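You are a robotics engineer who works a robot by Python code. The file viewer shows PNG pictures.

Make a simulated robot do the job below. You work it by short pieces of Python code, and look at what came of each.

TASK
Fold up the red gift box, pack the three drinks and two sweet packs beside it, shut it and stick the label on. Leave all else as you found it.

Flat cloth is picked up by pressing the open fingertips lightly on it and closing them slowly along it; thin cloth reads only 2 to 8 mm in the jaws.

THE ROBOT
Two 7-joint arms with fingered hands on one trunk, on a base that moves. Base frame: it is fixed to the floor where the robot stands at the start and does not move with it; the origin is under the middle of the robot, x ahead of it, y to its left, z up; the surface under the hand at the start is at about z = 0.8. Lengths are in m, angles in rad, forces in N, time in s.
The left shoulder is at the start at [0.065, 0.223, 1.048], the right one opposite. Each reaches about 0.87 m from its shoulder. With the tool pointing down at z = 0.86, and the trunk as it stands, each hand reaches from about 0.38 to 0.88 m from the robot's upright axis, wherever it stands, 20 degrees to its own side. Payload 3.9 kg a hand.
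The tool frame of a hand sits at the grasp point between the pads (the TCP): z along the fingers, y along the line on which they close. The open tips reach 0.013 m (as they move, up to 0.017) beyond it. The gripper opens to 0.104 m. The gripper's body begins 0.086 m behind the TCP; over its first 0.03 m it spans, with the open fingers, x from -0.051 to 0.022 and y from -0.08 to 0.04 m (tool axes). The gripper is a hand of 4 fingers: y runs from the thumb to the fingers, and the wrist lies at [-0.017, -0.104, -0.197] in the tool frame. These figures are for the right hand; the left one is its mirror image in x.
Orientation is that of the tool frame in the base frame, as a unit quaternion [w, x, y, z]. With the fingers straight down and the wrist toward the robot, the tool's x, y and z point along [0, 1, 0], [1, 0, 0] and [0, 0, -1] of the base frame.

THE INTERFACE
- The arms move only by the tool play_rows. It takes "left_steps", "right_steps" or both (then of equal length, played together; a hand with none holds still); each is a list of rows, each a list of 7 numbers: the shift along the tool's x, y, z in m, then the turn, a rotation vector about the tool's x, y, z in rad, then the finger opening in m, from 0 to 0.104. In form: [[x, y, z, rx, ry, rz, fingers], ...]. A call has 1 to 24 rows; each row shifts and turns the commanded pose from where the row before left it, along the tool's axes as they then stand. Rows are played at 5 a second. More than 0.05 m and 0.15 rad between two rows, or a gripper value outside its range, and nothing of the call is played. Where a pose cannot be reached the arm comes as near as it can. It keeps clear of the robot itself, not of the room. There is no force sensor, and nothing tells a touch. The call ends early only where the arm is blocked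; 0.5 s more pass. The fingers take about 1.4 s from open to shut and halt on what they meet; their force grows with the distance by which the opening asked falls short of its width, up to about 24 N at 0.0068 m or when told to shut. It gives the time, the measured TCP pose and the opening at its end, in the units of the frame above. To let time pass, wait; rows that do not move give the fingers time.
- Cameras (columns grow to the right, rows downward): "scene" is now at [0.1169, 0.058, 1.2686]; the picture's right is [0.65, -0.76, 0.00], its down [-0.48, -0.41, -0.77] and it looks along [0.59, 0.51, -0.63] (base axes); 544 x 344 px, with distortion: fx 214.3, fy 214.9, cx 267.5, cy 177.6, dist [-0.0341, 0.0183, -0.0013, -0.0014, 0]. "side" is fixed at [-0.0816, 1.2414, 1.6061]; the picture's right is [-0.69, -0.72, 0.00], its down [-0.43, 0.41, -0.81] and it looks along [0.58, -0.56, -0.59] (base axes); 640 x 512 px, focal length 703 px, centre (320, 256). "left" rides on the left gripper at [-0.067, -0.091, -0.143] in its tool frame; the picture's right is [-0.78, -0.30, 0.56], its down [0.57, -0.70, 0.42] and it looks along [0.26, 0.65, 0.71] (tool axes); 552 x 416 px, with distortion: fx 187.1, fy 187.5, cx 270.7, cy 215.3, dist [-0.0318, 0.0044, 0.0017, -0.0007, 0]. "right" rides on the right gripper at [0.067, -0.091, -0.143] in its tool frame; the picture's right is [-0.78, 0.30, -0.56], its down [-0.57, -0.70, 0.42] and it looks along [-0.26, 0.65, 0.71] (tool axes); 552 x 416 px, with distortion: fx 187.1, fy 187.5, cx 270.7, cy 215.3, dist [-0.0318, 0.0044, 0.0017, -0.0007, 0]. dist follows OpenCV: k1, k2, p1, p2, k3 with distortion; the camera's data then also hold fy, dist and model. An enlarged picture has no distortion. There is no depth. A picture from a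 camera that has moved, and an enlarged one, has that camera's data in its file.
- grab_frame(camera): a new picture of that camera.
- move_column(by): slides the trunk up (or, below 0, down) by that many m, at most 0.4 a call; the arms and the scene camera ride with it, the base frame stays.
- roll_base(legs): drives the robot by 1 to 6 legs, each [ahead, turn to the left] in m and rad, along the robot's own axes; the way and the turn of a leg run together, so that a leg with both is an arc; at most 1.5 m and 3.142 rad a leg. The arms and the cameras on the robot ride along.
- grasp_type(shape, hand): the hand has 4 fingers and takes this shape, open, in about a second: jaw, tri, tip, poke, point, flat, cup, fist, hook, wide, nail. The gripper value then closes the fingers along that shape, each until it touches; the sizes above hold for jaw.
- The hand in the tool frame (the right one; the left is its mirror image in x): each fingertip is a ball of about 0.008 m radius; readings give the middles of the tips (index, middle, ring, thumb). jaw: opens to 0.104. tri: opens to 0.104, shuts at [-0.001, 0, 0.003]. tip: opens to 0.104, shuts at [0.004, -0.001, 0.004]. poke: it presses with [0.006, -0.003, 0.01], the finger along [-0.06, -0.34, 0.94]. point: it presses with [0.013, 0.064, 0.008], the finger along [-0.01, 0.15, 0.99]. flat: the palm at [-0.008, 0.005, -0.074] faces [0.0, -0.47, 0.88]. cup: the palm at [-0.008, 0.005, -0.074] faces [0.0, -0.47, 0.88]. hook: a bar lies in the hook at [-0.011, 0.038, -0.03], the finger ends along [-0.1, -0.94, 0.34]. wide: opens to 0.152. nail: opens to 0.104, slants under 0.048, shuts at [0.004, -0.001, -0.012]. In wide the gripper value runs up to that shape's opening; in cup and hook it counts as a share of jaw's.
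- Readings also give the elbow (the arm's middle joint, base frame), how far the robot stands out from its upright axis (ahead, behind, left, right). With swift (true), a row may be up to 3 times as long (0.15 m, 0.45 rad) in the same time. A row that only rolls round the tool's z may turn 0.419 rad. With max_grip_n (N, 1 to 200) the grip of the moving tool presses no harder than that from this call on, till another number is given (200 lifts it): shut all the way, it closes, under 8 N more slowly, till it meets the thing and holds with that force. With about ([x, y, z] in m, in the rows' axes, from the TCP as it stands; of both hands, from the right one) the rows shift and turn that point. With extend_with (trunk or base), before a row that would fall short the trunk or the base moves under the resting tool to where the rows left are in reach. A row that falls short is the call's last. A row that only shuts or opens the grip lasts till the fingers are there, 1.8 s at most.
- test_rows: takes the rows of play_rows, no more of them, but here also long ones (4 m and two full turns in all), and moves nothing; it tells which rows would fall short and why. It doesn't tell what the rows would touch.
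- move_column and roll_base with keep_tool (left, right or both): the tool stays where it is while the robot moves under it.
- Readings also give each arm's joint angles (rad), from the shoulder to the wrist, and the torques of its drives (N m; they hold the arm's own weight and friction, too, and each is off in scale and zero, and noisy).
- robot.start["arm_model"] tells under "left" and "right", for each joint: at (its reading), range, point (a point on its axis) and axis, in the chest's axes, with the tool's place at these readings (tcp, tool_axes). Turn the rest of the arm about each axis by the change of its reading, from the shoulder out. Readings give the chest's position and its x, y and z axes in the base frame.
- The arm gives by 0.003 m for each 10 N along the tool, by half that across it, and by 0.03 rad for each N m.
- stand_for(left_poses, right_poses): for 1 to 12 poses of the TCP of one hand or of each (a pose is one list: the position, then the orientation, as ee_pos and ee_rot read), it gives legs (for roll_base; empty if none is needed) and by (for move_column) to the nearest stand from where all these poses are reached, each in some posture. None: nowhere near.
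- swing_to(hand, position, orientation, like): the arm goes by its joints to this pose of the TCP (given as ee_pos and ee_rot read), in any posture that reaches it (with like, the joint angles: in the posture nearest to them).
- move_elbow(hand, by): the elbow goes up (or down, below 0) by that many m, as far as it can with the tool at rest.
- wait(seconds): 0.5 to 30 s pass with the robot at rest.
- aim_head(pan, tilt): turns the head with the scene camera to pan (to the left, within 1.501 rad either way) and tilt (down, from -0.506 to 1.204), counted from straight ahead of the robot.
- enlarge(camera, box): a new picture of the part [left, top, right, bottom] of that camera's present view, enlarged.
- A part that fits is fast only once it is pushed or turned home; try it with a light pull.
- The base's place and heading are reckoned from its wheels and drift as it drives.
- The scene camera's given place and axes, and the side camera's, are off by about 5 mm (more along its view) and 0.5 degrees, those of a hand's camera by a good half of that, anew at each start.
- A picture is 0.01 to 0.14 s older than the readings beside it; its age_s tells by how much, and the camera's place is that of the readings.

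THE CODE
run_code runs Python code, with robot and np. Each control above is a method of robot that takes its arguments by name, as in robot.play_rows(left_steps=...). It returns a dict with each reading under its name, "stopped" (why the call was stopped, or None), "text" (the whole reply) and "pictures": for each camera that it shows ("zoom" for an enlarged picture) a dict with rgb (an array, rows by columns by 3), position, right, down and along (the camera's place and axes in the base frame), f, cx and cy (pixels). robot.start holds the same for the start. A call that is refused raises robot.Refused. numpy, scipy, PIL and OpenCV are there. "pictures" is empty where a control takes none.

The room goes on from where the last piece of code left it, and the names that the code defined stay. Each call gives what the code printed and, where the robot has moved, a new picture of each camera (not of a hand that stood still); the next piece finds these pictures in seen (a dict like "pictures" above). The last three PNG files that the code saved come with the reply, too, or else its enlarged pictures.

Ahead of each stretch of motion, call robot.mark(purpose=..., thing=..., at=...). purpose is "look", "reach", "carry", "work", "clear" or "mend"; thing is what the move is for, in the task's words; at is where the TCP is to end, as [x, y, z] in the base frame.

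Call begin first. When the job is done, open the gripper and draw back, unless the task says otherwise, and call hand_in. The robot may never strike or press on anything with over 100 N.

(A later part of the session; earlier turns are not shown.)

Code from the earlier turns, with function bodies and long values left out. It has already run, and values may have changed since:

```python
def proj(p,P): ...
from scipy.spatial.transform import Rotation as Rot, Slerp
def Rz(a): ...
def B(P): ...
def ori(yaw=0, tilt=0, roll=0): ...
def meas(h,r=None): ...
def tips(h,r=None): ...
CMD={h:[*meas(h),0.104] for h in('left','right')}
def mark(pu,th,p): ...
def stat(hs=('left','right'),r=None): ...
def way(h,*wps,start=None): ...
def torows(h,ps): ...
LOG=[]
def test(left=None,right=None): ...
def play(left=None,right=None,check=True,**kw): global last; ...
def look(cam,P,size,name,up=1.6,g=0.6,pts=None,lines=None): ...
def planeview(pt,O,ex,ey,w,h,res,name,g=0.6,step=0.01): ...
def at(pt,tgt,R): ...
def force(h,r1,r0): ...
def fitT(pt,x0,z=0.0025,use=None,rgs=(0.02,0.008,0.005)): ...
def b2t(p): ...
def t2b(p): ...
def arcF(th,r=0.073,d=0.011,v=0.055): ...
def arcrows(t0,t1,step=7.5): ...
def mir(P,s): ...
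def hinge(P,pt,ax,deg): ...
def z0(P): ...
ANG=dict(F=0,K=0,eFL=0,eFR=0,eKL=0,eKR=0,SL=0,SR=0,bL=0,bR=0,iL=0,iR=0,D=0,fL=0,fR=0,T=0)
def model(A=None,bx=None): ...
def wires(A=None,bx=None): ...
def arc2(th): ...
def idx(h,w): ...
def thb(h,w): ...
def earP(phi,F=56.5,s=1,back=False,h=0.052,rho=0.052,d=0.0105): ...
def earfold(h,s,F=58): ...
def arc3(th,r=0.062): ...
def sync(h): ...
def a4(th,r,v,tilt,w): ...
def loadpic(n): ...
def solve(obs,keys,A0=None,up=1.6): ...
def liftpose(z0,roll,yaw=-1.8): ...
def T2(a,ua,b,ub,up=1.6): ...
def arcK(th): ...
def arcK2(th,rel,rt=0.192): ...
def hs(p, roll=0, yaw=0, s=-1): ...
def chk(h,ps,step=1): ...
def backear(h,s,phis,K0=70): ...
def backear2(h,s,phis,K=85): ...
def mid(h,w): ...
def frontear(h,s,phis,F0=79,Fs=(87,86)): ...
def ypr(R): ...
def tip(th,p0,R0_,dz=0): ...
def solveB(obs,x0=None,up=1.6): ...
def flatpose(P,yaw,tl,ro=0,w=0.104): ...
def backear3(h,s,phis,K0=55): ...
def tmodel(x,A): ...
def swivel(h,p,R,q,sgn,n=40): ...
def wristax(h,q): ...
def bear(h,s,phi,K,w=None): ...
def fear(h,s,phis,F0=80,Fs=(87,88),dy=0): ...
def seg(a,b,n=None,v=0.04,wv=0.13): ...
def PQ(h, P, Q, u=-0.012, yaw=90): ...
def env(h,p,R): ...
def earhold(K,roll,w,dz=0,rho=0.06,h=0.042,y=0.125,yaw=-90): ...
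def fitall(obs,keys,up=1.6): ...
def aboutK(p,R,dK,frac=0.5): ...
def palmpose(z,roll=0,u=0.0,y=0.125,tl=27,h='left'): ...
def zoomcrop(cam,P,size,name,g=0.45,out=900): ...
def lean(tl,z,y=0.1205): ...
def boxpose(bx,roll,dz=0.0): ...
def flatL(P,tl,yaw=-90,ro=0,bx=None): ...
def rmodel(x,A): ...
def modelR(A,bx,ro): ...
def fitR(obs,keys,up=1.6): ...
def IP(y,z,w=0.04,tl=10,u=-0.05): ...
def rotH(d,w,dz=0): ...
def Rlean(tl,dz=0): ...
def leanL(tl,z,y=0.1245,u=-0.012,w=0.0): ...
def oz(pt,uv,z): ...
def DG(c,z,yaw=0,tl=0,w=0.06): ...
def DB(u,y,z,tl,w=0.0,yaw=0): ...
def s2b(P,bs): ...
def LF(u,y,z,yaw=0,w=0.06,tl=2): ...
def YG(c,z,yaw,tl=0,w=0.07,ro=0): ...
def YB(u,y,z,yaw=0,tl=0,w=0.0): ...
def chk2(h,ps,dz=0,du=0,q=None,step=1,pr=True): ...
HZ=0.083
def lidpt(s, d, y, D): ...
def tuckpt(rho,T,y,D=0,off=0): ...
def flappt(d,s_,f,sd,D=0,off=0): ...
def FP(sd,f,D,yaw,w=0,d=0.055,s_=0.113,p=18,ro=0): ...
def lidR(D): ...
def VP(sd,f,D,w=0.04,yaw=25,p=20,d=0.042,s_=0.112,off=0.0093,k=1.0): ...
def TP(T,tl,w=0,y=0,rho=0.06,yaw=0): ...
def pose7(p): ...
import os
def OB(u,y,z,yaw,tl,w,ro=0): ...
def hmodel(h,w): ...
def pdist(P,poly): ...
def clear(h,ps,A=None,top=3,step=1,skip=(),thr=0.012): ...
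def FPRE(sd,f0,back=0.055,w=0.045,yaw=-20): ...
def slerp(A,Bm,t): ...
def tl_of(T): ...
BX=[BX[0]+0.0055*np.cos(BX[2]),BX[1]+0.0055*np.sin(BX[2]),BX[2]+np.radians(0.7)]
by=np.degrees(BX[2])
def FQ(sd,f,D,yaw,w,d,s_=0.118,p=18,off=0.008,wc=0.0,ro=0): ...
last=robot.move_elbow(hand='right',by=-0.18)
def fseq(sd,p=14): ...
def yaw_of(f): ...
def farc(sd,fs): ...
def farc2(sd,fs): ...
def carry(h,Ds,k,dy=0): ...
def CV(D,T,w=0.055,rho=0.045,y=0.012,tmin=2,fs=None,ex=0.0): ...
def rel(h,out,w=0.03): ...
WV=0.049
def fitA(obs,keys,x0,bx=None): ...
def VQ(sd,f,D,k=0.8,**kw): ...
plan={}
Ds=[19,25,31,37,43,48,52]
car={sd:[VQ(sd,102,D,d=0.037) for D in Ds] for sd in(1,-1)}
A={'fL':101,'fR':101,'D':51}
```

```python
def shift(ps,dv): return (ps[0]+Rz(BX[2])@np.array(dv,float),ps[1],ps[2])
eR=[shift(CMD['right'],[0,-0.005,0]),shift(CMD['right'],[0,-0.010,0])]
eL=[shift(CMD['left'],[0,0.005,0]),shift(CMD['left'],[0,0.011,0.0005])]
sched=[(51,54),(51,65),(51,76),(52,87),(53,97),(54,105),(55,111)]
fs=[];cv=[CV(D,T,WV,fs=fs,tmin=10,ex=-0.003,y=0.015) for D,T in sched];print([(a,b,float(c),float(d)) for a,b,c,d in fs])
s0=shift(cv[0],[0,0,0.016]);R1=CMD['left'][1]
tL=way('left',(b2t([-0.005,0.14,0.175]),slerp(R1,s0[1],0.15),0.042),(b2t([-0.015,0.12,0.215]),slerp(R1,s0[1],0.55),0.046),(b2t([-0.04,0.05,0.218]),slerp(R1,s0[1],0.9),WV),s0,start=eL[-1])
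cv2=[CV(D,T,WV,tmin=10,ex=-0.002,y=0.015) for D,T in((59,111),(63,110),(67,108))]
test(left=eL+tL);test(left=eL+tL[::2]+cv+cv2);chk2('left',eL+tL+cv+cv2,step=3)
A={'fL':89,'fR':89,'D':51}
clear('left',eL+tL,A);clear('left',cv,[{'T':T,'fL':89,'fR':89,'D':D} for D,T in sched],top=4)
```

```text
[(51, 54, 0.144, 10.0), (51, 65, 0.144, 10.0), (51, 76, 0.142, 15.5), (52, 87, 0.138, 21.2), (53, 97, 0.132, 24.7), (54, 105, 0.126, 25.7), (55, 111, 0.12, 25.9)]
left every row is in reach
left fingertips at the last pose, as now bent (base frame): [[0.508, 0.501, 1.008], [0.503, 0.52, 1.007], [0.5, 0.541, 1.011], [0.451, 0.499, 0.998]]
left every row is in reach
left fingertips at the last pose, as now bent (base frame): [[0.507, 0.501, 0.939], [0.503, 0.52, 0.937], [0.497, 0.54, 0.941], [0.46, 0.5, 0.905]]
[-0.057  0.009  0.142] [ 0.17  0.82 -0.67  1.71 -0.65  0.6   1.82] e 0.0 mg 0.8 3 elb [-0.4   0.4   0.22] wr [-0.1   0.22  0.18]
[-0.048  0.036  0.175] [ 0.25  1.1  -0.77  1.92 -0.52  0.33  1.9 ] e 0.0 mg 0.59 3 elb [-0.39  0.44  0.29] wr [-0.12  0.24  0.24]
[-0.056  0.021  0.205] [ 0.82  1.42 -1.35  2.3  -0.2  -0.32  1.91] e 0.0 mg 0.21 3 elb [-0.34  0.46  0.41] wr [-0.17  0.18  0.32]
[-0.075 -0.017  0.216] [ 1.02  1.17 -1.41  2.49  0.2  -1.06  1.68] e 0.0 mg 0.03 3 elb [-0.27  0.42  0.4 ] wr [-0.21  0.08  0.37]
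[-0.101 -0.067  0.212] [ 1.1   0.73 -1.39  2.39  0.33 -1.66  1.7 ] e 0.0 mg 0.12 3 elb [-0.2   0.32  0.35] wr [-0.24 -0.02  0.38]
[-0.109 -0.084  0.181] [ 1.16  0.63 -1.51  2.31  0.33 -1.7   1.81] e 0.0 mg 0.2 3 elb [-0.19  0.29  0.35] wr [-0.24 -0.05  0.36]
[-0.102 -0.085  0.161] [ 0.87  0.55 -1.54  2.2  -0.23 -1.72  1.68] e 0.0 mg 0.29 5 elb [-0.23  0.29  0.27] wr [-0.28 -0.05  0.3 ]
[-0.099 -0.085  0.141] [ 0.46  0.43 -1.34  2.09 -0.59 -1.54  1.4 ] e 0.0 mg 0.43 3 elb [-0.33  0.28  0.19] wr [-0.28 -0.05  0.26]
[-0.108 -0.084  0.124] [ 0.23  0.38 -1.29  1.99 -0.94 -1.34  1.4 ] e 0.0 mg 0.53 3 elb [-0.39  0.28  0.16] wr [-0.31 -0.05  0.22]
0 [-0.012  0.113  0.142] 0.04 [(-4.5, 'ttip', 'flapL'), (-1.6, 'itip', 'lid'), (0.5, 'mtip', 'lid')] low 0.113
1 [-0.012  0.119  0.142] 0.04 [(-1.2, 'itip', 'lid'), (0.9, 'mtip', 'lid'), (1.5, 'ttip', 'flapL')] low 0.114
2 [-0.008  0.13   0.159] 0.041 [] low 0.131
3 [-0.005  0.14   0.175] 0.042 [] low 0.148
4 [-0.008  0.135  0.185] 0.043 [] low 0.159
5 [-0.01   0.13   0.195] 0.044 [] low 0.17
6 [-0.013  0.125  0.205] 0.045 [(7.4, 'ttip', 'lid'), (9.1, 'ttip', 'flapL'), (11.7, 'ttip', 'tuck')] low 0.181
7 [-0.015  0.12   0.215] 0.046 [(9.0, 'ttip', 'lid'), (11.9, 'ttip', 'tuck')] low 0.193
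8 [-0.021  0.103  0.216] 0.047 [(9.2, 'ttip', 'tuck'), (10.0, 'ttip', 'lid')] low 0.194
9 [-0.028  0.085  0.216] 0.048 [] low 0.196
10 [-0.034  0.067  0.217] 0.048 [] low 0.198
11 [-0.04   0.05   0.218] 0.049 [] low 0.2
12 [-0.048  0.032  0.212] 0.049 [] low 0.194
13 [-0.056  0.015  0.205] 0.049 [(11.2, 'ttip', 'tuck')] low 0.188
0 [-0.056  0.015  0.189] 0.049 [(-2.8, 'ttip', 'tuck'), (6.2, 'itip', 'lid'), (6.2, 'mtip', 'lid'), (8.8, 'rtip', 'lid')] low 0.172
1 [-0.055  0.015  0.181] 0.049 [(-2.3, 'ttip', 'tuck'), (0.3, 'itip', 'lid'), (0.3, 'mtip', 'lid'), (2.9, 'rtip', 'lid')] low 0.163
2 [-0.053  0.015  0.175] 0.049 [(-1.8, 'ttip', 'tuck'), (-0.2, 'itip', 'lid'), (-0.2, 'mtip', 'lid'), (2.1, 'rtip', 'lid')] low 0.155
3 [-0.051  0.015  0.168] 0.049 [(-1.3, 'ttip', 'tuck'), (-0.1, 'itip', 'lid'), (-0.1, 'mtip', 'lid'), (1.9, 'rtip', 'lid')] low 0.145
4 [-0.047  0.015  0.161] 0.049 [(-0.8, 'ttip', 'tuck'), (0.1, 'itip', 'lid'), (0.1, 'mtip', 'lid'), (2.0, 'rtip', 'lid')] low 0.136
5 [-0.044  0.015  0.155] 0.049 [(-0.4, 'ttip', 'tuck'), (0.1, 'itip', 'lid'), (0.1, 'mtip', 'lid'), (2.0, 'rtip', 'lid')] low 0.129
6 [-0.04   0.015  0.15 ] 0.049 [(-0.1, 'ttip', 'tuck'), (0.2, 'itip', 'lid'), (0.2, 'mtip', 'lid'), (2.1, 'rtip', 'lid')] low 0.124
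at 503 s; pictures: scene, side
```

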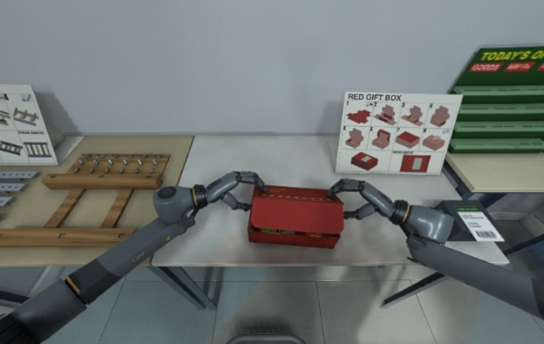

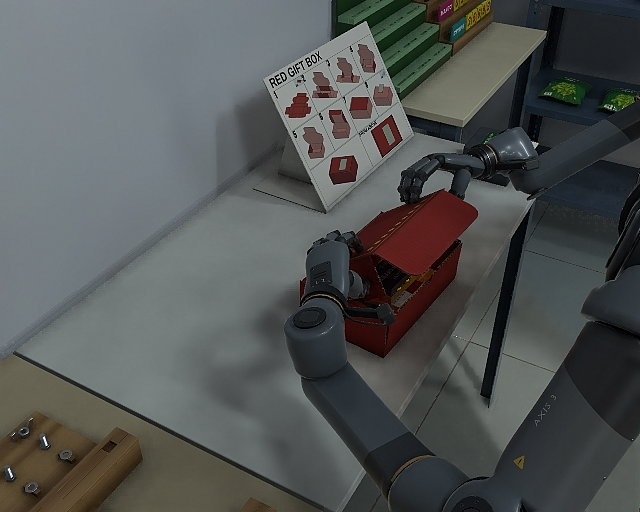

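```python
tL=way('left',(b2t([0.0,0.14,0.177]),slerp(R1,s0[1],0.1),0.042),(b2t([0.012,0.105,0.212]),slerp(R1,s0[1],0.38),0.046),(b2t([-0.005,0.03,0.22]),slerp(R1,s0[1],0.8),WV),s0,start=eL[-1])
q,o=chk2('left',eL+tL,pr=False);print(np.round(o[:,1],2));clear('left',tL,A,top=2);test(left=eL+tL)
assert o[:,1].min()>0.1
mark('reach','tuck of the box lid',s0[0])
play(left=eL+tL,right=eR);stat()
for h in('left','right'):print(t2b(meas(h)[0]),[np.round(t2b(t),4) for t in tips(h)])
a=look('side',b2t([0.0,0,0.12]),0.5,'a.png',lines=wires(A));b=look('scene',b2t([0.0,0,0.12]),0.45,'b.png')
```

```text
[0.8  0.8  0.72 0.65 0.54 0.43 0.33 0.23 0.17 0.15 0.18 0.16 0.17]
0 [-0.006  0.13   0.16 ] 0.041 [] low 0.131
1 [0.    0.14  0.177] 0.042 [] low 0.149
2 [0.004 0.128 0.189] 0.043 [(11.8, 'ttip', 'flapL'), (11.8, 'ttip', 'lid')] low 0.162
3 [0.008 0.117 0.2  ] 0.045 [(6.9, 'ttip', 'flapL'), (6.9, 'ttip', 'lid')] low 0.174
4 [0.012 0.105 0.212] 0.046 [] low 0.187
5 [0.008 0.086 0.214] 0.047 [] low 0.191
6 [0.004 0.067 0.216] 0.048 [] low 0.194
7 [-0.001  0.049  0.218] 0.048 [] low 0.197
8 [-0.005  0.03   0.22 ] 0.049 [] low 0.201
9 [-0.031  0.023  0.213] 0.049 [(11.8, 'ttip', 'tuck')] low 0.194
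10 [-0.056  0.015  0.205] 0.049 [(11.2, 'ttip', 'tuck')] low 0.188
left every row is in reach
left fingertips at the last pose, as now bent (base frame): [[0.508, 0.501, 1.008], [0.503, 0.52, 1.007], [0.5, 0.541, 1.011], [0.451, 0.499, 0.999]]
left p [-0.1115 -0.0851  0.2069] dp mm [-1.1 -1.1  1.6] dR [ 0.003  0.003 -0.001] w 0.0466 jaw q [ 2.03  0.64 -2.    2.39  0.75 -1.27  2.35] tq [13.11, 4.47, 5.82, -1.05, -0.85, -0.46, 0.01]
   tips [[-0.0801, -0.0981, 0.2088], [-0.0785, -0.0769, 0.2081], [-0.0775, -0.0569, 0.212], [-0.1424, -0.082, 0.1983]]
right p [-0.0798 -0.2219  0.1408] dp mm [-1.1 -1.1 -1. ] dR [-0.001 -0.003 -0.002] w 0.0409 jaw q [-0.04  1.38 -0.71  1.93  0.26  0.65  1.14] tq [5.84, 9.93, 6.73, 3.15, -0.17, 0.56, -0.07]
   tips [[-0.0665, -0.2044, 0.1609], [-0.0524, -0.2142, 0.1512], [-0.0381, -0.2284, 0.1426], [-0.0994, -0.2298, 0.1206]]
[-0.0572  0.0138  0.2069] [array([-0.0246,  0.0039,  0.2088]), array([-0.0251,  0.0251,  0.2081]), array([-0.026 ,  0.0452,  0.212 ]), array([-0.0882,  0.0139,  0.1983])]
[-0.0126 -0.1193  0.1408] [array([-0.0009, -0.1006,  0.1609]), array([ 0.014 , -0.109 ,  0.1512]), array([ 0.0295, -0.1218,  0.1426]), array([-0.0313, -0.1291,  0.1206])]
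at 506 s; pictures: scene, right, left, side, a.png, b.png
```

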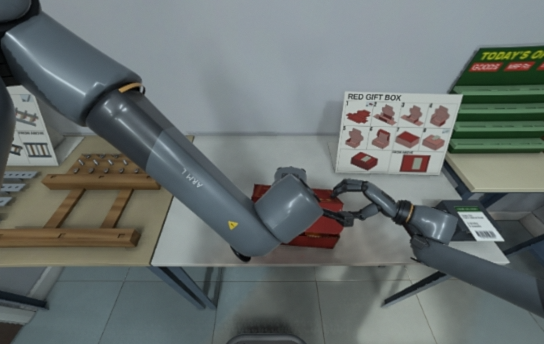

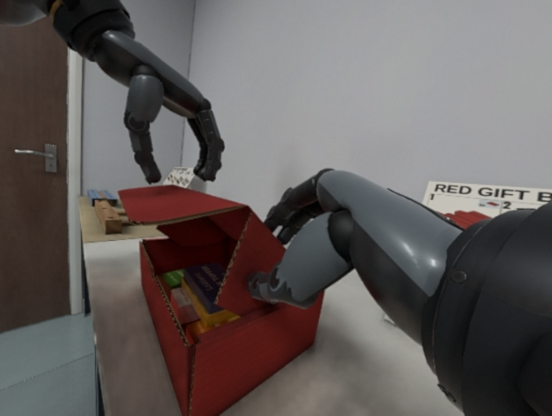

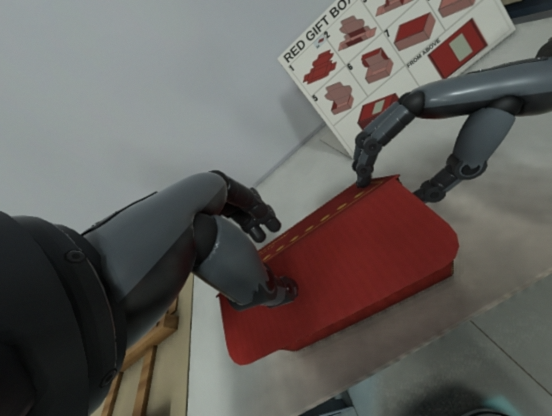

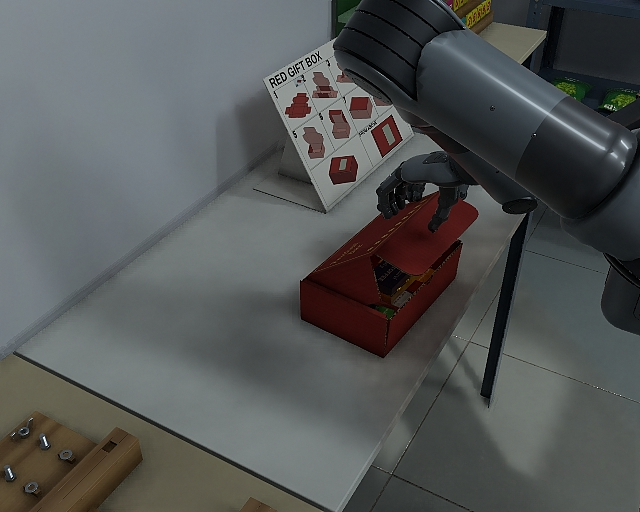

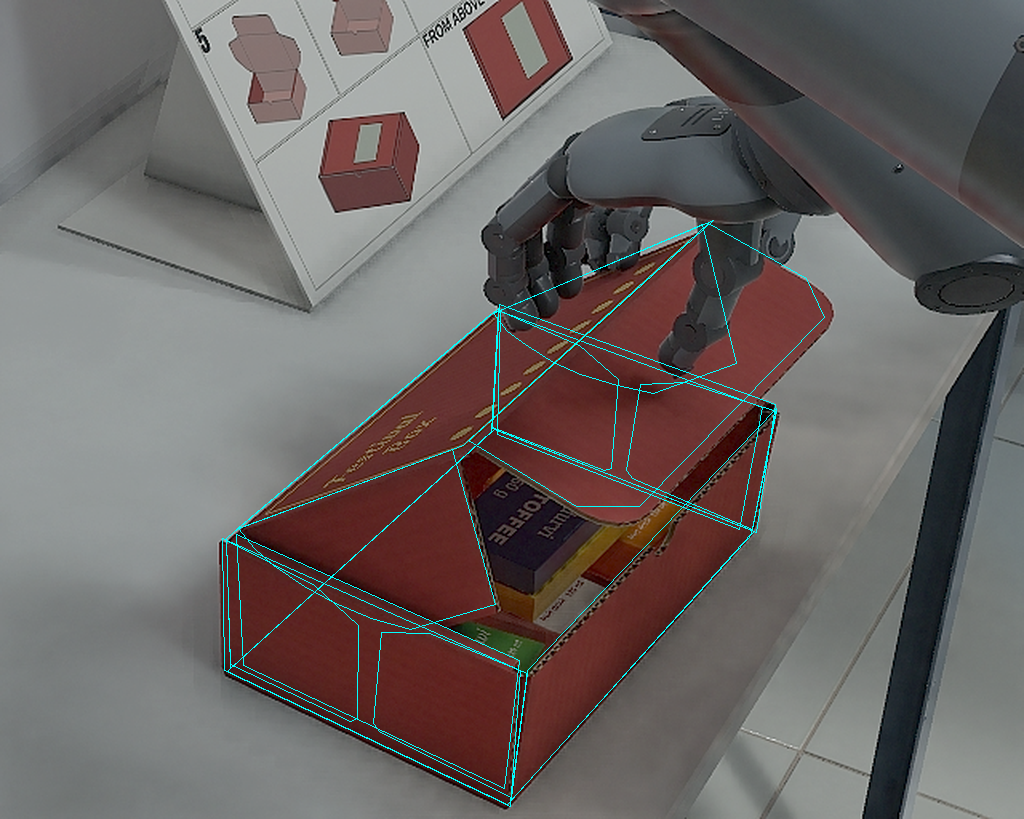

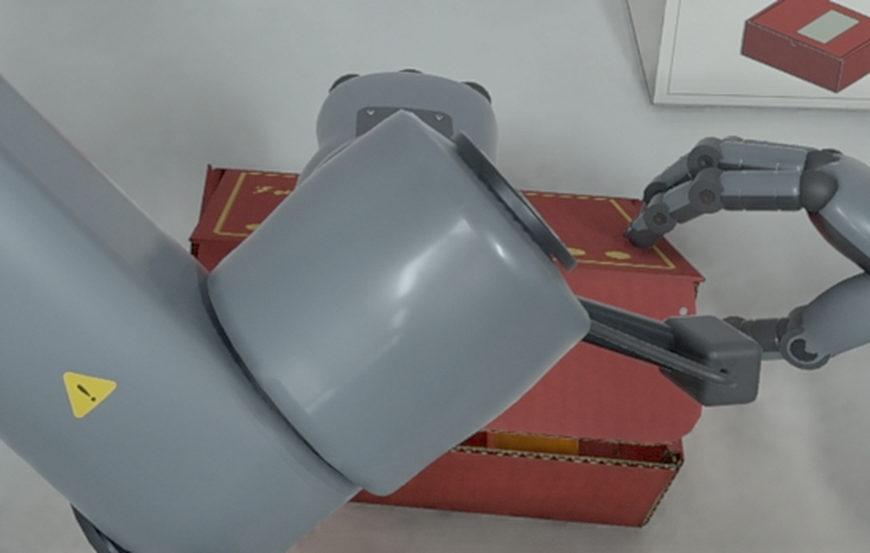

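```python
sched=[(52,54),(52,65),(52,76),(52.5,87),(53,97),(54,105),(55,111)]
cv=[CV(D,T,WV,tmin=10,ex=-0.002,y=0.015) for D,T in sched]
cv2=[CV(D,T,WV,tmin=10,ex=-0.002,y=0.015) for D,T in((59,111),(63,110),(67,108))]
Rp=ori(by,20);fin=[(at(mid('left',0.07),b2t(lidpt(0.135,-0.0093,0.026,D)),Rp),Rp,0.07) for D in(72,80,90)]
allp=cv+cv2+way('left',*fin,start=cv2[-1])
for dv in([0,0,0],[-0.02,0,0.0]):
    test(left=[(p+dv,R,w) for p,R,w in allp])
_=chk2('left',allp,step=2)
```

```text
left every row is in reach
left fingertips at the last pose, as now bent (base frame): [[0.473, 0.493, 0.89], [0.469, 0.513, 0.89], [0.463, 0.534, 0.893], [0.412, 0.491, 0.869]]
left every row is in reach
left fingertips at the last pose, as now bent (base frame): [[0.454, 0.487, 0.89], [0.45, 0.508, 0.89], [0.444, 0.528, 0.893], [0.392, 0.485, 0.869]]
[-0.112 -0.084  0.186] [ 1.76  0.66 -1.89  2.37  0.62 -1.43  2.24] e 0.0 mg 0.14 3 elb [-0.17  0.25  0.52] wr [-0.25 -0.05  0.36]
[-0.108 -0.084  0.172] [ 1.46  0.64 -1.78  2.33  0.36 -1.62  2.1 ] e 0.0 mg 0.18 3 elb [-0.17  0.27  0.43] wr [-0.26 -0.05  0.33]
[-0.101 -0.085  0.16 ] [ 1.16  0.59 -1.71  2.25  0.   -1.72  1.93] e 0.0 mg 0.27 3 elb [-0.19  0.28  0.34] wr [-0.27 -0.05  0.3 ]
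[-0.094 -0.086  0.149] [ 0.88  0.55 -1.55  2.17 -0.21 -1.68  1.7 ] e 0.0 mg 0.32 5 elb [-0.23  0.29  0.27] wr [-0.27 -0.05  0.29]
[-0.103 -0.085  0.132] [ 0.53  0.47 -1.45  2.06 -0.65 -1.56  1.53] e 0.0 mg 0.45 3 elb [-0.31  0.29  0.2 ] wr [-0.29 -0.05  0.24]
[-0.119 -0.083  0.123] [ 0.24  0.38 -1.3   2.05 -0.82 -1.42  1.34] e 0.0 mg 0.47 3 elb [-0.39  0.28  0.16] wr [-0.31 -0.05  0.24]
[-0.14  -0.081  0.123] [ 0.05  0.23 -1.18  2.11 -0.75 -1.44  1.06] e 0.0 mg 0.41 3 elb [-0.44  0.24  0.14] wr [-0.3  -0.05  0.27]
[-0.149 -0.08   0.081] [-0.07  0.23 -1.17  2.03 -0.84 -1.29  1.1 ] e 0.0 mg 0.49 3 elb [-0.48  0.24  0.14] wr [-0.31 -0.05  0.23]
at 506 s; pictures: scene, side
```

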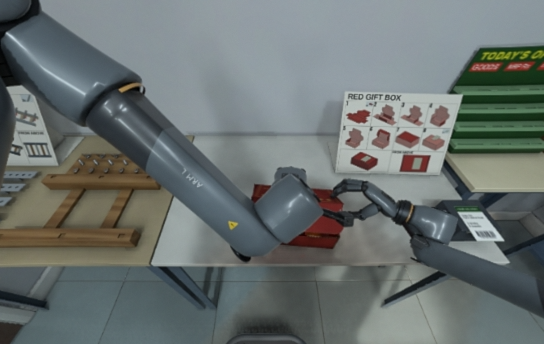

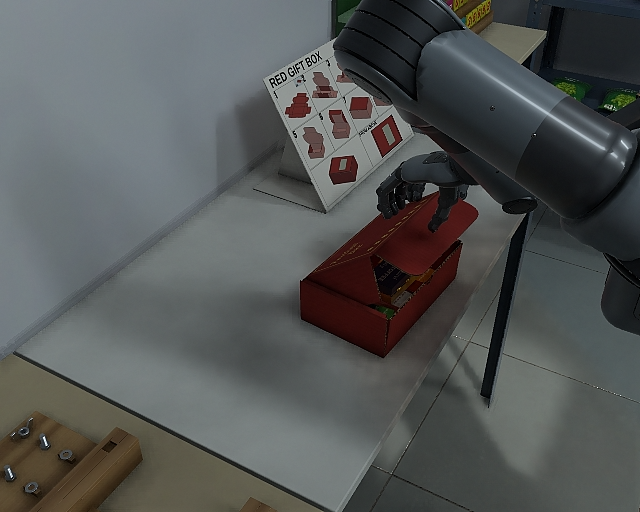

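```python
mark('work','tuck of the box lid',cv[-1][0])
play(left=cv);stat()
for h in('left',):print(t2b(meas(h)[0]),[np.round(t2b(t),4) for t in tips(h)])
A={'fL':89,'fR':89,'D':54.5,'T':108}
a=look('side',b2t([-0.02,0,0.1]),0.42,'a.png',lines=wires(A));c=look('right',b2t([-0.06,-0.06,0.11]),0.25,'c.png',lines=wires(A))
```

```text
left p [-0.0976 -0.0848  0.1502] dp mm [-3.4  0.8  0.9] dR [ 0.002  0.009 -0.008] w 0.048 jaw q [ 1.84  0.45 -2.15  2.28  0.38 -1.52  2.53] tq [13.92, 4.96, 5.19, 0.02, -0.8, -0.76, 0.04]
   tips [[-0.0677, -0.0979, 0.1599], [-0.0657, -0.0767, 0.159], [-0.0655, -0.0566, 0.1625], [-0.1262, -0.0821, 0.1345]]
right p [-0.0801 -0.2218  0.141 ] dp mm [-1.4 -1.  -0.8] dR [-0.001 -0.003 -0.002] w 0.0409 jaw q [-0.05  1.38 -0.7   1.93  0.26  0.65  1.14] tq [6.15, 10.01, 7.03, 4.35, 0.02, 0.9, -0.03]
   tips [[-0.0673, -0.2051, 0.1606], [-0.0527, -0.2141, 0.1514], [-0.0384, -0.2283, 0.1428], [-0.0997, -0.2298, 0.1208]]
[-0.0434  0.0154  0.1502] [array([-0.0123,  0.0053,  0.1599]), array([-0.0124,  0.0265,  0.159 ]), array([-0.0141,  0.0466,  0.1625]), array([-0.0721,  0.0154,  0.1345])]
at 508 s; pictures: scene, left, side, a.png, c.png
```

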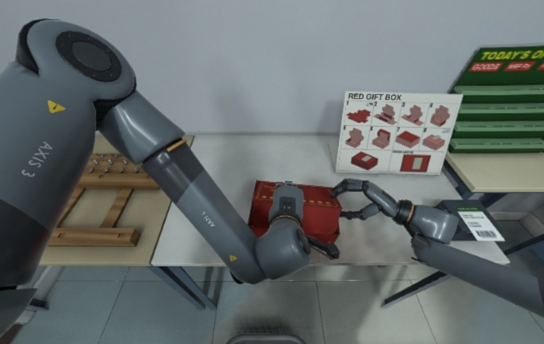

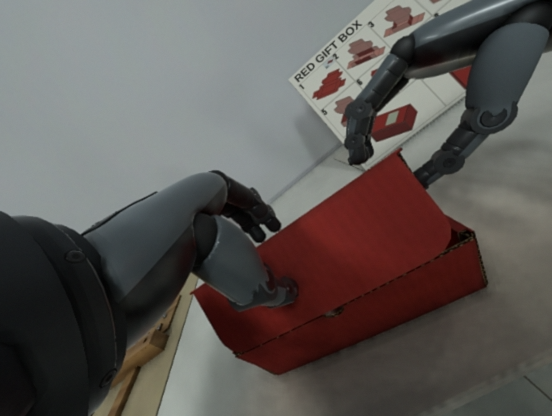

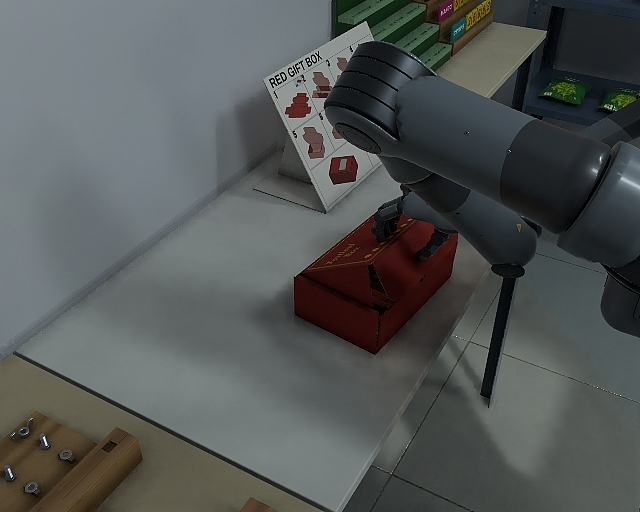

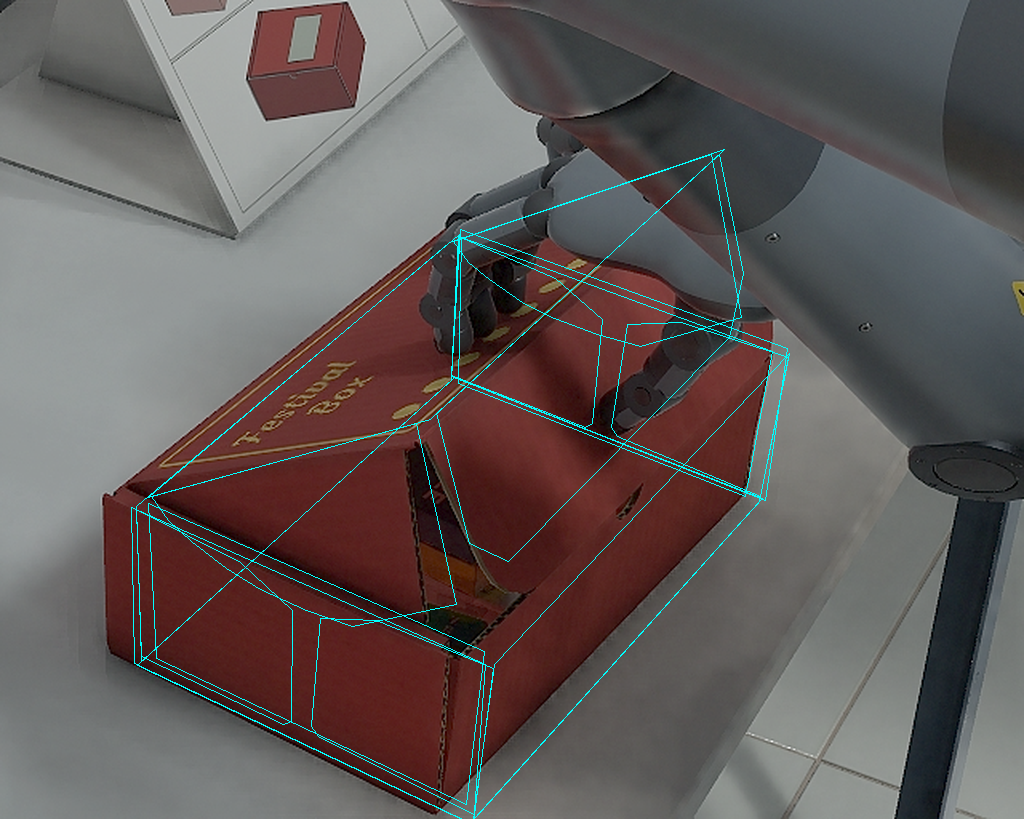

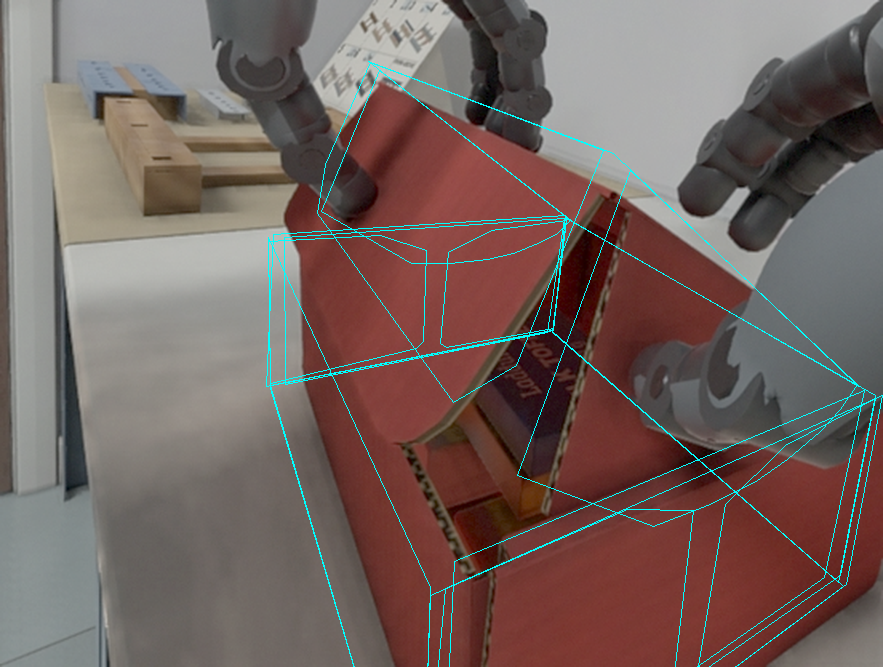

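```python
z1=zoomcrop('left',b2t([-0.072,-0.07,0.085]),0.16,'a.png');z2=zoomcrop('right',b2t([-0.07,-0.09,0.088]),0.09,'b.png');z3=zoomcrop('side',b2t([-0.07,0.08,0.09]),0.14,'c.png');os.remove('tmp.png')
```

```text
at 508 s; pictures: a.png, b.png, c.png
```

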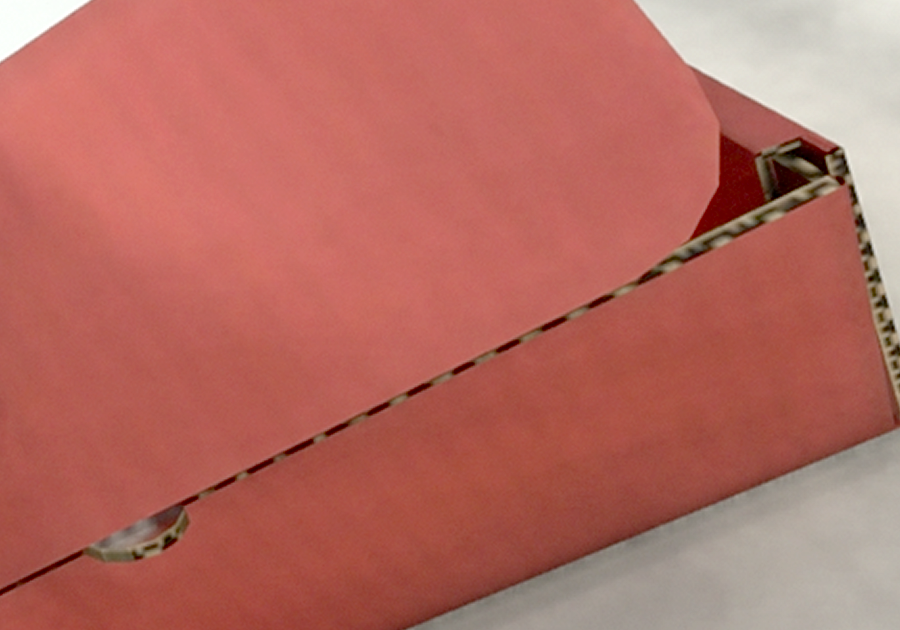

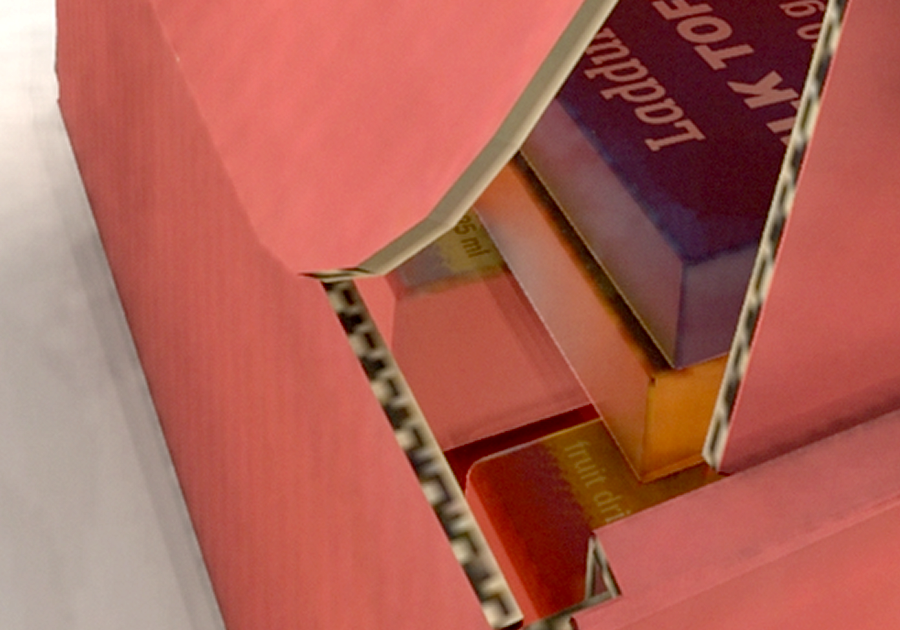

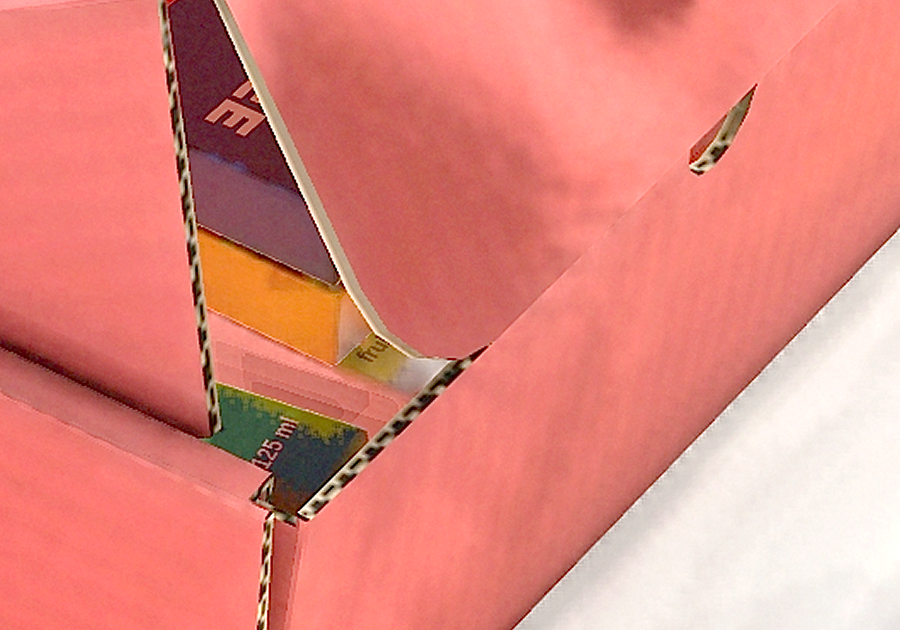

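```python
obs=[(a,(0.083,0.1288,0),0,(108,650)),(a,(-0.083,0.1288,0),0,(437,810)),(a,(0.083,0.1288,0.086),0,(104,494)),(a,(-0.086,0.125,0.083),0,(457,659)),(a,(-0.083,-0.125,0),0,(746,495)),(a,(-0.086,-0.125,0.083),0,(771,356)),
 (a,'lid',1,(417,433)),(a,'flapL',7,(428,622)),(c,'lid',2,(614,196)),(c,'flapR',7,(546,515)),(c,'lid',1,(384,80)),(c,(-0.086,-0.125,0.083),0,(478,577))]
ANG.update(fL=89,fR=89,D=60,T=99)
bx,an=fitall(obs,['D']);print(BX)
A={**an,'T':99}
a2=look('side',b2t([-0.02,0,0.1]),0.42,'a.png',lines=wires(A,bx));c2=look('right',b2t([-0.06,-0.06,0.11]),0.25,'c.png',lines=wires(A,bx));l2=look('left',b2t([-0.06,-0.04,0.1]),0.3,'b.png',lines=wires(A,bx))
```

```text
[-0.044  -0.1071 -0.1158] {'D': 59.5} [ 1.8  0.   2.7  3.8  1.4 -4.5  5.1 -6.1 -2.7  2.4 -0.7 -6.4 -3.1  4.4 -3.  -5.8  2.3  4.1  1.7 -4.9 -2.5  5.2 -6.4 -2.6]
[np.float64(-0.05590474054310752), np.float64(-0.10430198552794445), np.float64(-0.09569382199403023)]
at 508 s; pictures: a.png, c.png, b.png
```

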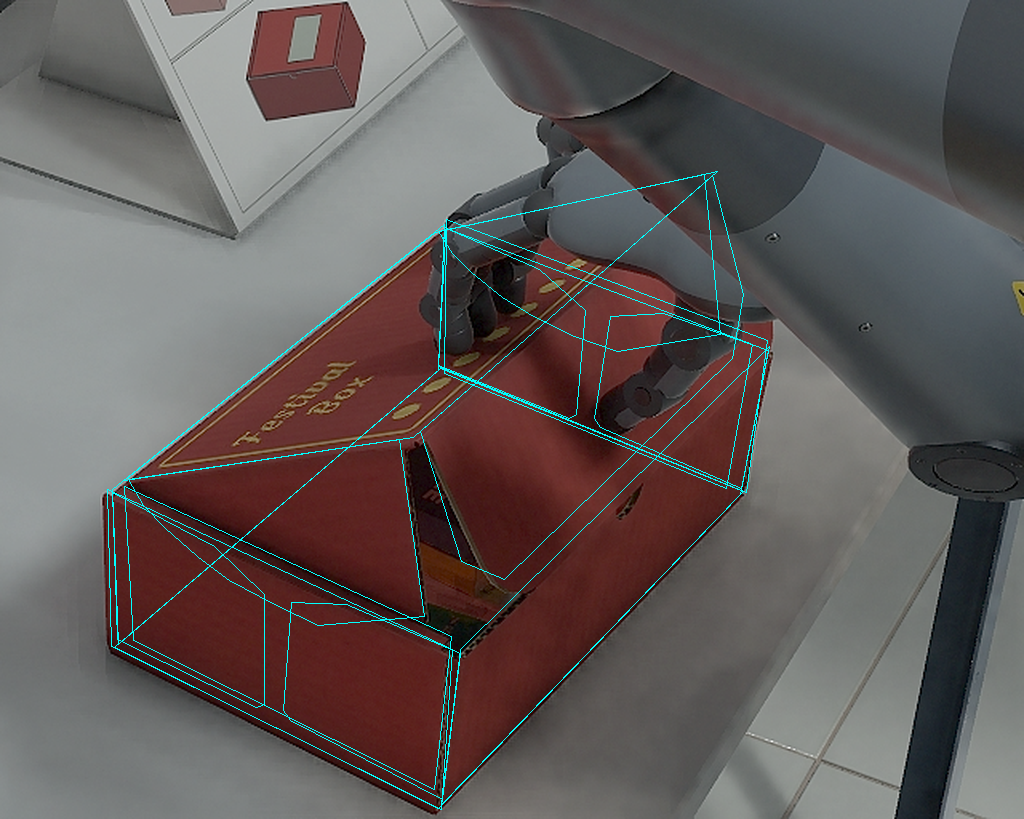

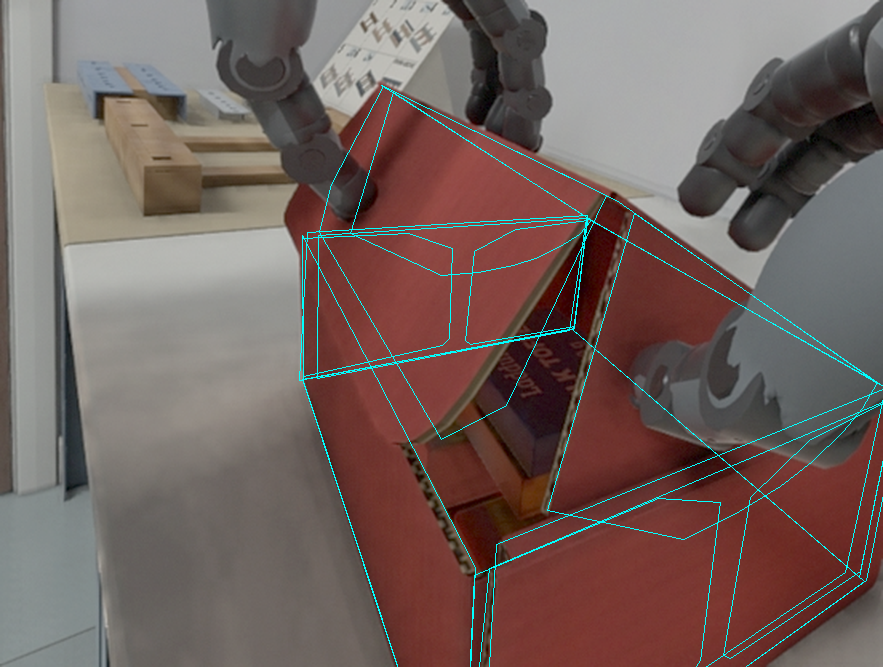

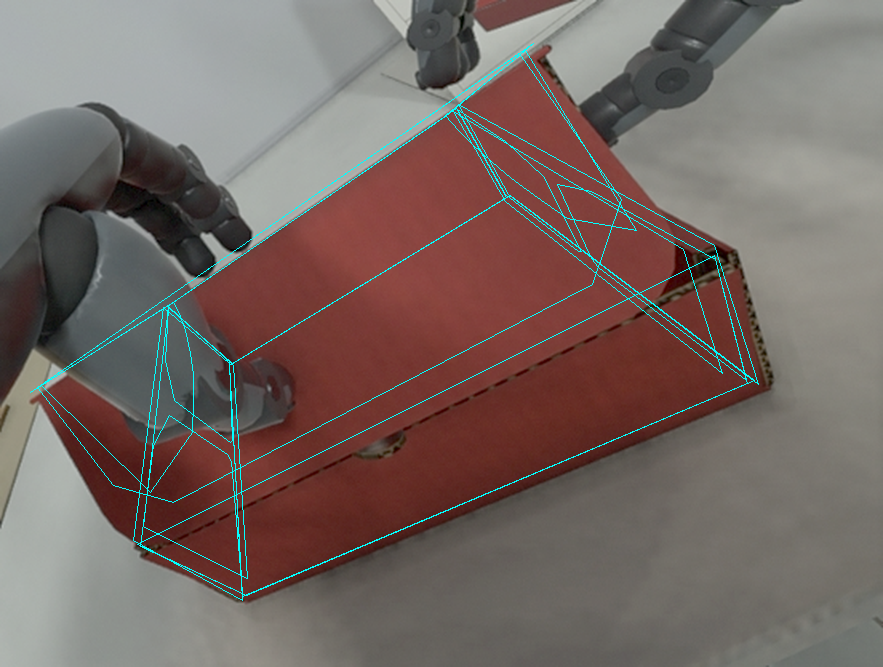

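```python
def ldist(pt,P,Q,uv):
    A_,B_=proj(pt,np.array([P,Q]))*1.6;d=(B_-A_)/np.linalg.norm(B_-A_);v=np.array(uv)-A_;return v[0]*d[1]-v[1]*d[0]
for T in(88,91,94,97):
    M=model({'D':60,'T':T},bx)['tuck'];print(T,round(ldist(c2,M[5],M[4],(490,368)),1),round(ldist(c2,M[5],M[4],(560,258)),1),round(ldist(a2,M[0],M[1],(475,552)),1),round(ldist(a2,M[0],M[1],(432,452)),1))
print('tip corner',T2(z1,(640,280),z2,(258,243)),'wall corner',T2(z1,(835,183),z2,(505,625)),T2(l2,(733,258),c2,(478,577)))
BXo=list(BX);BX=list(bx);by=np.degrees(BX[2])
print(t2b(T2(z1,(640,280),z2,(258,243))[0]),t2b(T2(l2,(733,262),c2,(478,577))[0]),t2b(T2(l2,(545,50),c2,(614,196))[0]))
def inlid(P,D):
    v=np.array(P)-[0.0815,0,HZ];a=np.radians(D);return np.round([-v[0]*np.sin(a)+v[2]*np.cos(a),-v[0]*np.cos(a)-v[2]*np.sin(a),v[1]],4)
for h in('left','right'):print(h,[inlid(t2b(t),60) for t in tips(h)])
print(force('left',last,LOG[-2]))
```

```text
88 -0.5 -4.1 -2.7 1.6
91 -9.2 -7.2 2.3 2.4
94 -17.8 -10.2 7.5 3.1
97 -26.4 -13.3 12.8 3.9
tip corner (array([-0.1542, -0.186 ,  0.101 ]), 0.0019) wall corner (array([-0.1463, -0.2215,  0.0829]), 0.0019) (array([-0.1448, -0.224 ,  0.0835]), 0.0013)
[-0.1004 -0.0911  0.101 ] [-0.0867 -0.1271  0.0826] [-0.0572 -0.1178  0.1659]
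left [array([ 0.1303, -0.0135,  0.0065]), array([ 0.1304, -0.0125,  0.0277]), array([ 0.1339, -0.0145,  0.0478]), array([0.1696, 0.0385, 0.0154])]
right [array([ 0.1197, -0.0205, -0.1   ]), array([ 0.1016, -0.0203, -0.1072]), array([ 0.0836, -0.0208, -0.1197]), array([ 0.1252,  0.0286, -0.1282])]
[ 2.7 -2.9 -3.1]
at 508 s; pictures: none, as the robot has not moved
```

```python
ANG.update(D=59.5,T=88,fL=89,fR=89)
def BS(th,p,yaw,y=-0.025,z=0.062,gap=0.001,w=0.04):
    R=lidR(th)@hs(p,0,yaw,-1);return (at(thb('right',w),b2t([0.0913+gap,y,z]),R),R,w)
for th,p,yaw in((44,28,25),(30,35,30),(15,40,30),(30,45,30),(0,45,30)):
    ps=BS(th,p,yaw);print(th,p,yaw,'rot',round(np.degrees(np.linalg.norm(Rot.from_matrix(ps[1]@CMD['right'][1].T).as_rotvec()))));clear('right',[ps],top=6,thr=0.03);chk2('right',way('right',ps),step=100)
```

```text
44 28 25 rot 1
0 [ 0.111 -0.015  0.082] 0.04 [(-11.7, 'tip_', 'back'), (-11.7, 'tmcp', 'lid'), (-10.0, 'tmcp', 'back'), (-9.9, 'tprox', 'back'), (-3.9, 'tprox', 'lid'), (-3.6, 'cam', 'flapR')] low 0.053
[-0.05  -0.204  0.13 ] [ 0.11  1.28 -0.81  1.83  0.23  0.61  1.19] e 0.0 mg 0.68 3 elb [-0.43 -0.52  0.33] wr [-0.14 -0.4   0.17]
[ 0.065 -0.135  0.082] [ 0.51  0.9  -1.06  1.36  0.19  0.59  1.25] e 0.0 mg 1.15 3 elb [-0.32 -0.44  0.27] wr [-0.03 -0.33  0.12]
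30 35 30 rot 14
0 [ 0.114 -0.012  0.076] 0.04 [(-11.2, 'tprox', 'back'), (-11.0, 'tprox', 'lid'), (-9.9, 'tip_', 'back'), (-8.1, 'tmcp', 'lid'), (-6.8, 'tmcp', 'back'), (-2.0, 'tip_', 'lid')] low 0.053
[-0.049 -0.203  0.129] [ 0.13  1.31 -0.83  1.84  0.22  0.58  1.23] e 0.0 mg 0.67 3 elb [-0.43 -0.52  0.33] wr [-0.13 -0.4   0.18]
[ 0.068 -0.133  0.076] [ 0.69  0.99 -1.26  1.39  0.14  0.47  1.52] e 0.0 mg 1.12 3 elb [-0.3  -0.45  0.31] wr [-0.01 -0.33  0.16]
15 40 30 rot 27
0 [ 0.117 -0.012  0.07 ] 0.04 [(-7.6, 'tip_', 'back'), (-6.3, 'tprox', 'back'), (-6.3, 'tprox', 'lid'), (-4.0, 'tip_', 'lid'), (-2.7, 'tdist', 'back'), (-1.0, 'tmcp', 'lid')] low 0.048
[-0.049 -0.203  0.127] [ 0.16  1.33 -0.86  1.85  0.21  0.56  1.28] e 0.0 mg 0.67 3 elb [-0.42 -0.52  0.34] wr [-0.13 -0.4   0.18]
[ 0.071 -0.133  0.07 ] [ 0.89  1.01 -1.5   1.36  0.14  0.45  1.82] e 0.0 mg 1.07 2 elb [-0.27 -0.45  0.34] wr [ 0.01 -0.32  0.18]
30 45 30 rot 18
0 [ 0.114 -0.012  0.077] 0.04 [(-11.8, 'tip_', 'back'), (-11.8, 'tprox', 'lid'), (-7.8, 'tprox', 'back'), (-7.3, 'tmcp', 'lid'), (-5.1, 'tdist', 'back'), (-4.4, 'tip_', 'lid')] low 0.053
[-0.049 -0.203  0.129] [ 0.11  1.31 -0.81  1.87  0.22  0.54  1.2 ] e 0.0 mg 0.64 3 elb [-0.43 -0.52  0.34] wr [-0.14 -0.4   0.18]
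[ 0.068 -0.132  0.077] [ 0.64  1.04 -1.21  1.56  0.15  0.22  1.39] e 0.0 mg 0.96 3 elb [-0.31 -0.46  0.31] wr [-0.03 -0.31  0.18]
0 45 30 rot 40
0 [ 0.118 -0.012  0.064] 0.04 [(-4.4, 'tip_', 'back'), (-3.3, 'tip_', 'lid'), (-1.1, 'tdist', 'back'), (-0.0, 'tprox', 'back'), (-0.0, 'tprox', 'lid'), (5.9, 'tdist', 'lid')] low 0.033
[-0.054 -0.206  0.129] [ 0.15  1.35 -0.86  1.86  0.22  0.56  1.3 ] e 0.0 mg 0.65 3 elb [-0.42 -0.52  0.35] wr [-0.14 -0.41  0.19]
[ 0.072 -0.133  0.064] [ 1.09  0.97 -1.76  1.26  0.1   0.53  2.15] e 0.0 mg 0.81 2 elb [-0.24 -0.43  0.37] wr [ 0.04 -0.31  0.19]
at 508 s; pictures: none, as the robot has not moved
```

```python
sc=[(57,76,0.042,0.052),(55,67,0.049,0.057),(54.5,68,0.058,0.06),(54,78,0.06,0.06),(54,88,0.06,0.06),(54,96,0.0595,0.06),(54,103,0.059,0.06),(54,108,0.059,0.06),(54.5,112,0.059,0.06)]
fs=[];cv=[CV(D,T,w,rho=rho,tmin=20,ex=-0.002,y=0.012,fs=fs) for D,T,rho,w in sc];print([(a,b,float(c),float(d)) for a,b,c,d in fs])
print(t2b(CMD['left'][0]));clear('left',cv,[{'T':T,'D':D} for D,T,_,_ in sc],top=3);test(left=cv)
cv=way('left',*cv)
mark('mend','tuck of the box lid',cv[-1][0])
play(left=cv);stat(['left'])
print(t2b(meas('left')[0]),[inlid(t2b(t),55) for t in tips('left')])
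A={'D':55,'T':108}
a=look('side',b2t([-0.02,0,0.1]),0.42,'a.png',lines=wires(A));c=look('right',b2t([-0.06,-0.06,0.11]),0.25,'c.png',lines=wires(A))
```

```text
[(57, 76, 0.131, 20.0), (55, 67, 0.136, 20.0), (54.5, 68, 0.144, 20.0), (54, 78, 0.145, 26.1), (54, 88, 0.142, 31.2), (54, 96, 0.134, 32.2), (54, 103, 0.126, 31.1), (54, 108, 0.119, 29.9), (54.5, 112, 0.113, 28.9)]
[-0.0524  0.0156  0.1493]
0 [-0.058  0.012  0.163] 0.052 [(-1.7, 'ttip', 'tuck'), (4.2, 'itip', 'lid'), (4.2, 'mtip', 'lid')] low 0.139
1 [-0.062  0.012  0.172] 0.057 [(-2.2, 'ttip', 'tuck'), (6.7, 'itip', 'lid'), (6.7, 'mtip', 'lid')] low 0.148
2 [-0.067  0.012  0.168] 0.06 [(-2.3, 'ttip', 'tuck'), (0.7, 'itip', 'lid'), (0.7, 'mtip', 'lid')] low 0.144
3 [-0.065  0.012  0.163] 0.06 [(-1.9, 'ttip', 'tuck'), (-1.1, 'itip', 'lid'), (-1.1, 'mtip', 'lid')] low 0.135
4 [-0.06   0.012  0.158] 0.06 [(-1.4, 'ttip', 'tuck'), (-0.8, 'itip', 'lid'), (-0.8, 'mtip', 'lid')] low 0.127
5 [-0.054  0.012  0.153] 0.06 [(-1.0, 'ttip', 'tuck'), (-0.7, 'itip', 'lid'), (-0.7, 'mtip', 'lid')] low 0.121
6 [-0.047  0.012  0.149] 0.06 [(-0.7, 'itip', 'lid'), (-0.7, 'mtip', 'lid'), (-0.7, 'ttip', 'tuck')] low 0.117
7 [-0.042  0.012  0.145] 0.06 [(-0.7, 'itip', 'lid'), (-0.7, 'mtip', 'lid'), (-0.4, 'ttip', 'tuck')] low 0.115
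8 [-0.039  0.012  0.142] 0.06 [(-0.7, 'itip', 'lid'), (-0.7, 'mtip', 'lid'), (-0.2, 'ttip', 'tuck')] low 0.112
left every row is in reach
left fingertips at the last pose, as now bent (base frame): [[0.54, 0.501, 0.955], [0.536, 0.522, 0.955], [0.531, 0.542, 0.958], [0.482, 0.501, 0.924]]
left p [-0.0846 -0.0923  0.1433] dp mm [-3.6 -1.5  1.5] dR [-0.003  0.007 -0.002] w 0.0601 jaw q [ 1.78  0.42 -2.17  2.21  0.26 -1.58  2.53] tq [13.81, 5.3, 4.68, 0.39, -0.69, -0.76, 0.05]
   tips [[-0.0515, -0.1058, 0.1579], [-0.0476, -0.0857, 0.1577], [-0.0482, -0.0638, 0.1604], [-0.1171, -0.0889, 0.1222]]
[-0.0421  0.0101  0.1433] [array([ 0.116 , -0.0102,  0.0005]), array([ 0.1146, -0.011 ,  0.0209]), array([ 0.1187, -0.0114,  0.0426]), array([0.1505, 0.0575, 0.0097])]
at 511 s; pictures: scene, left, side, a.png, c.png
```

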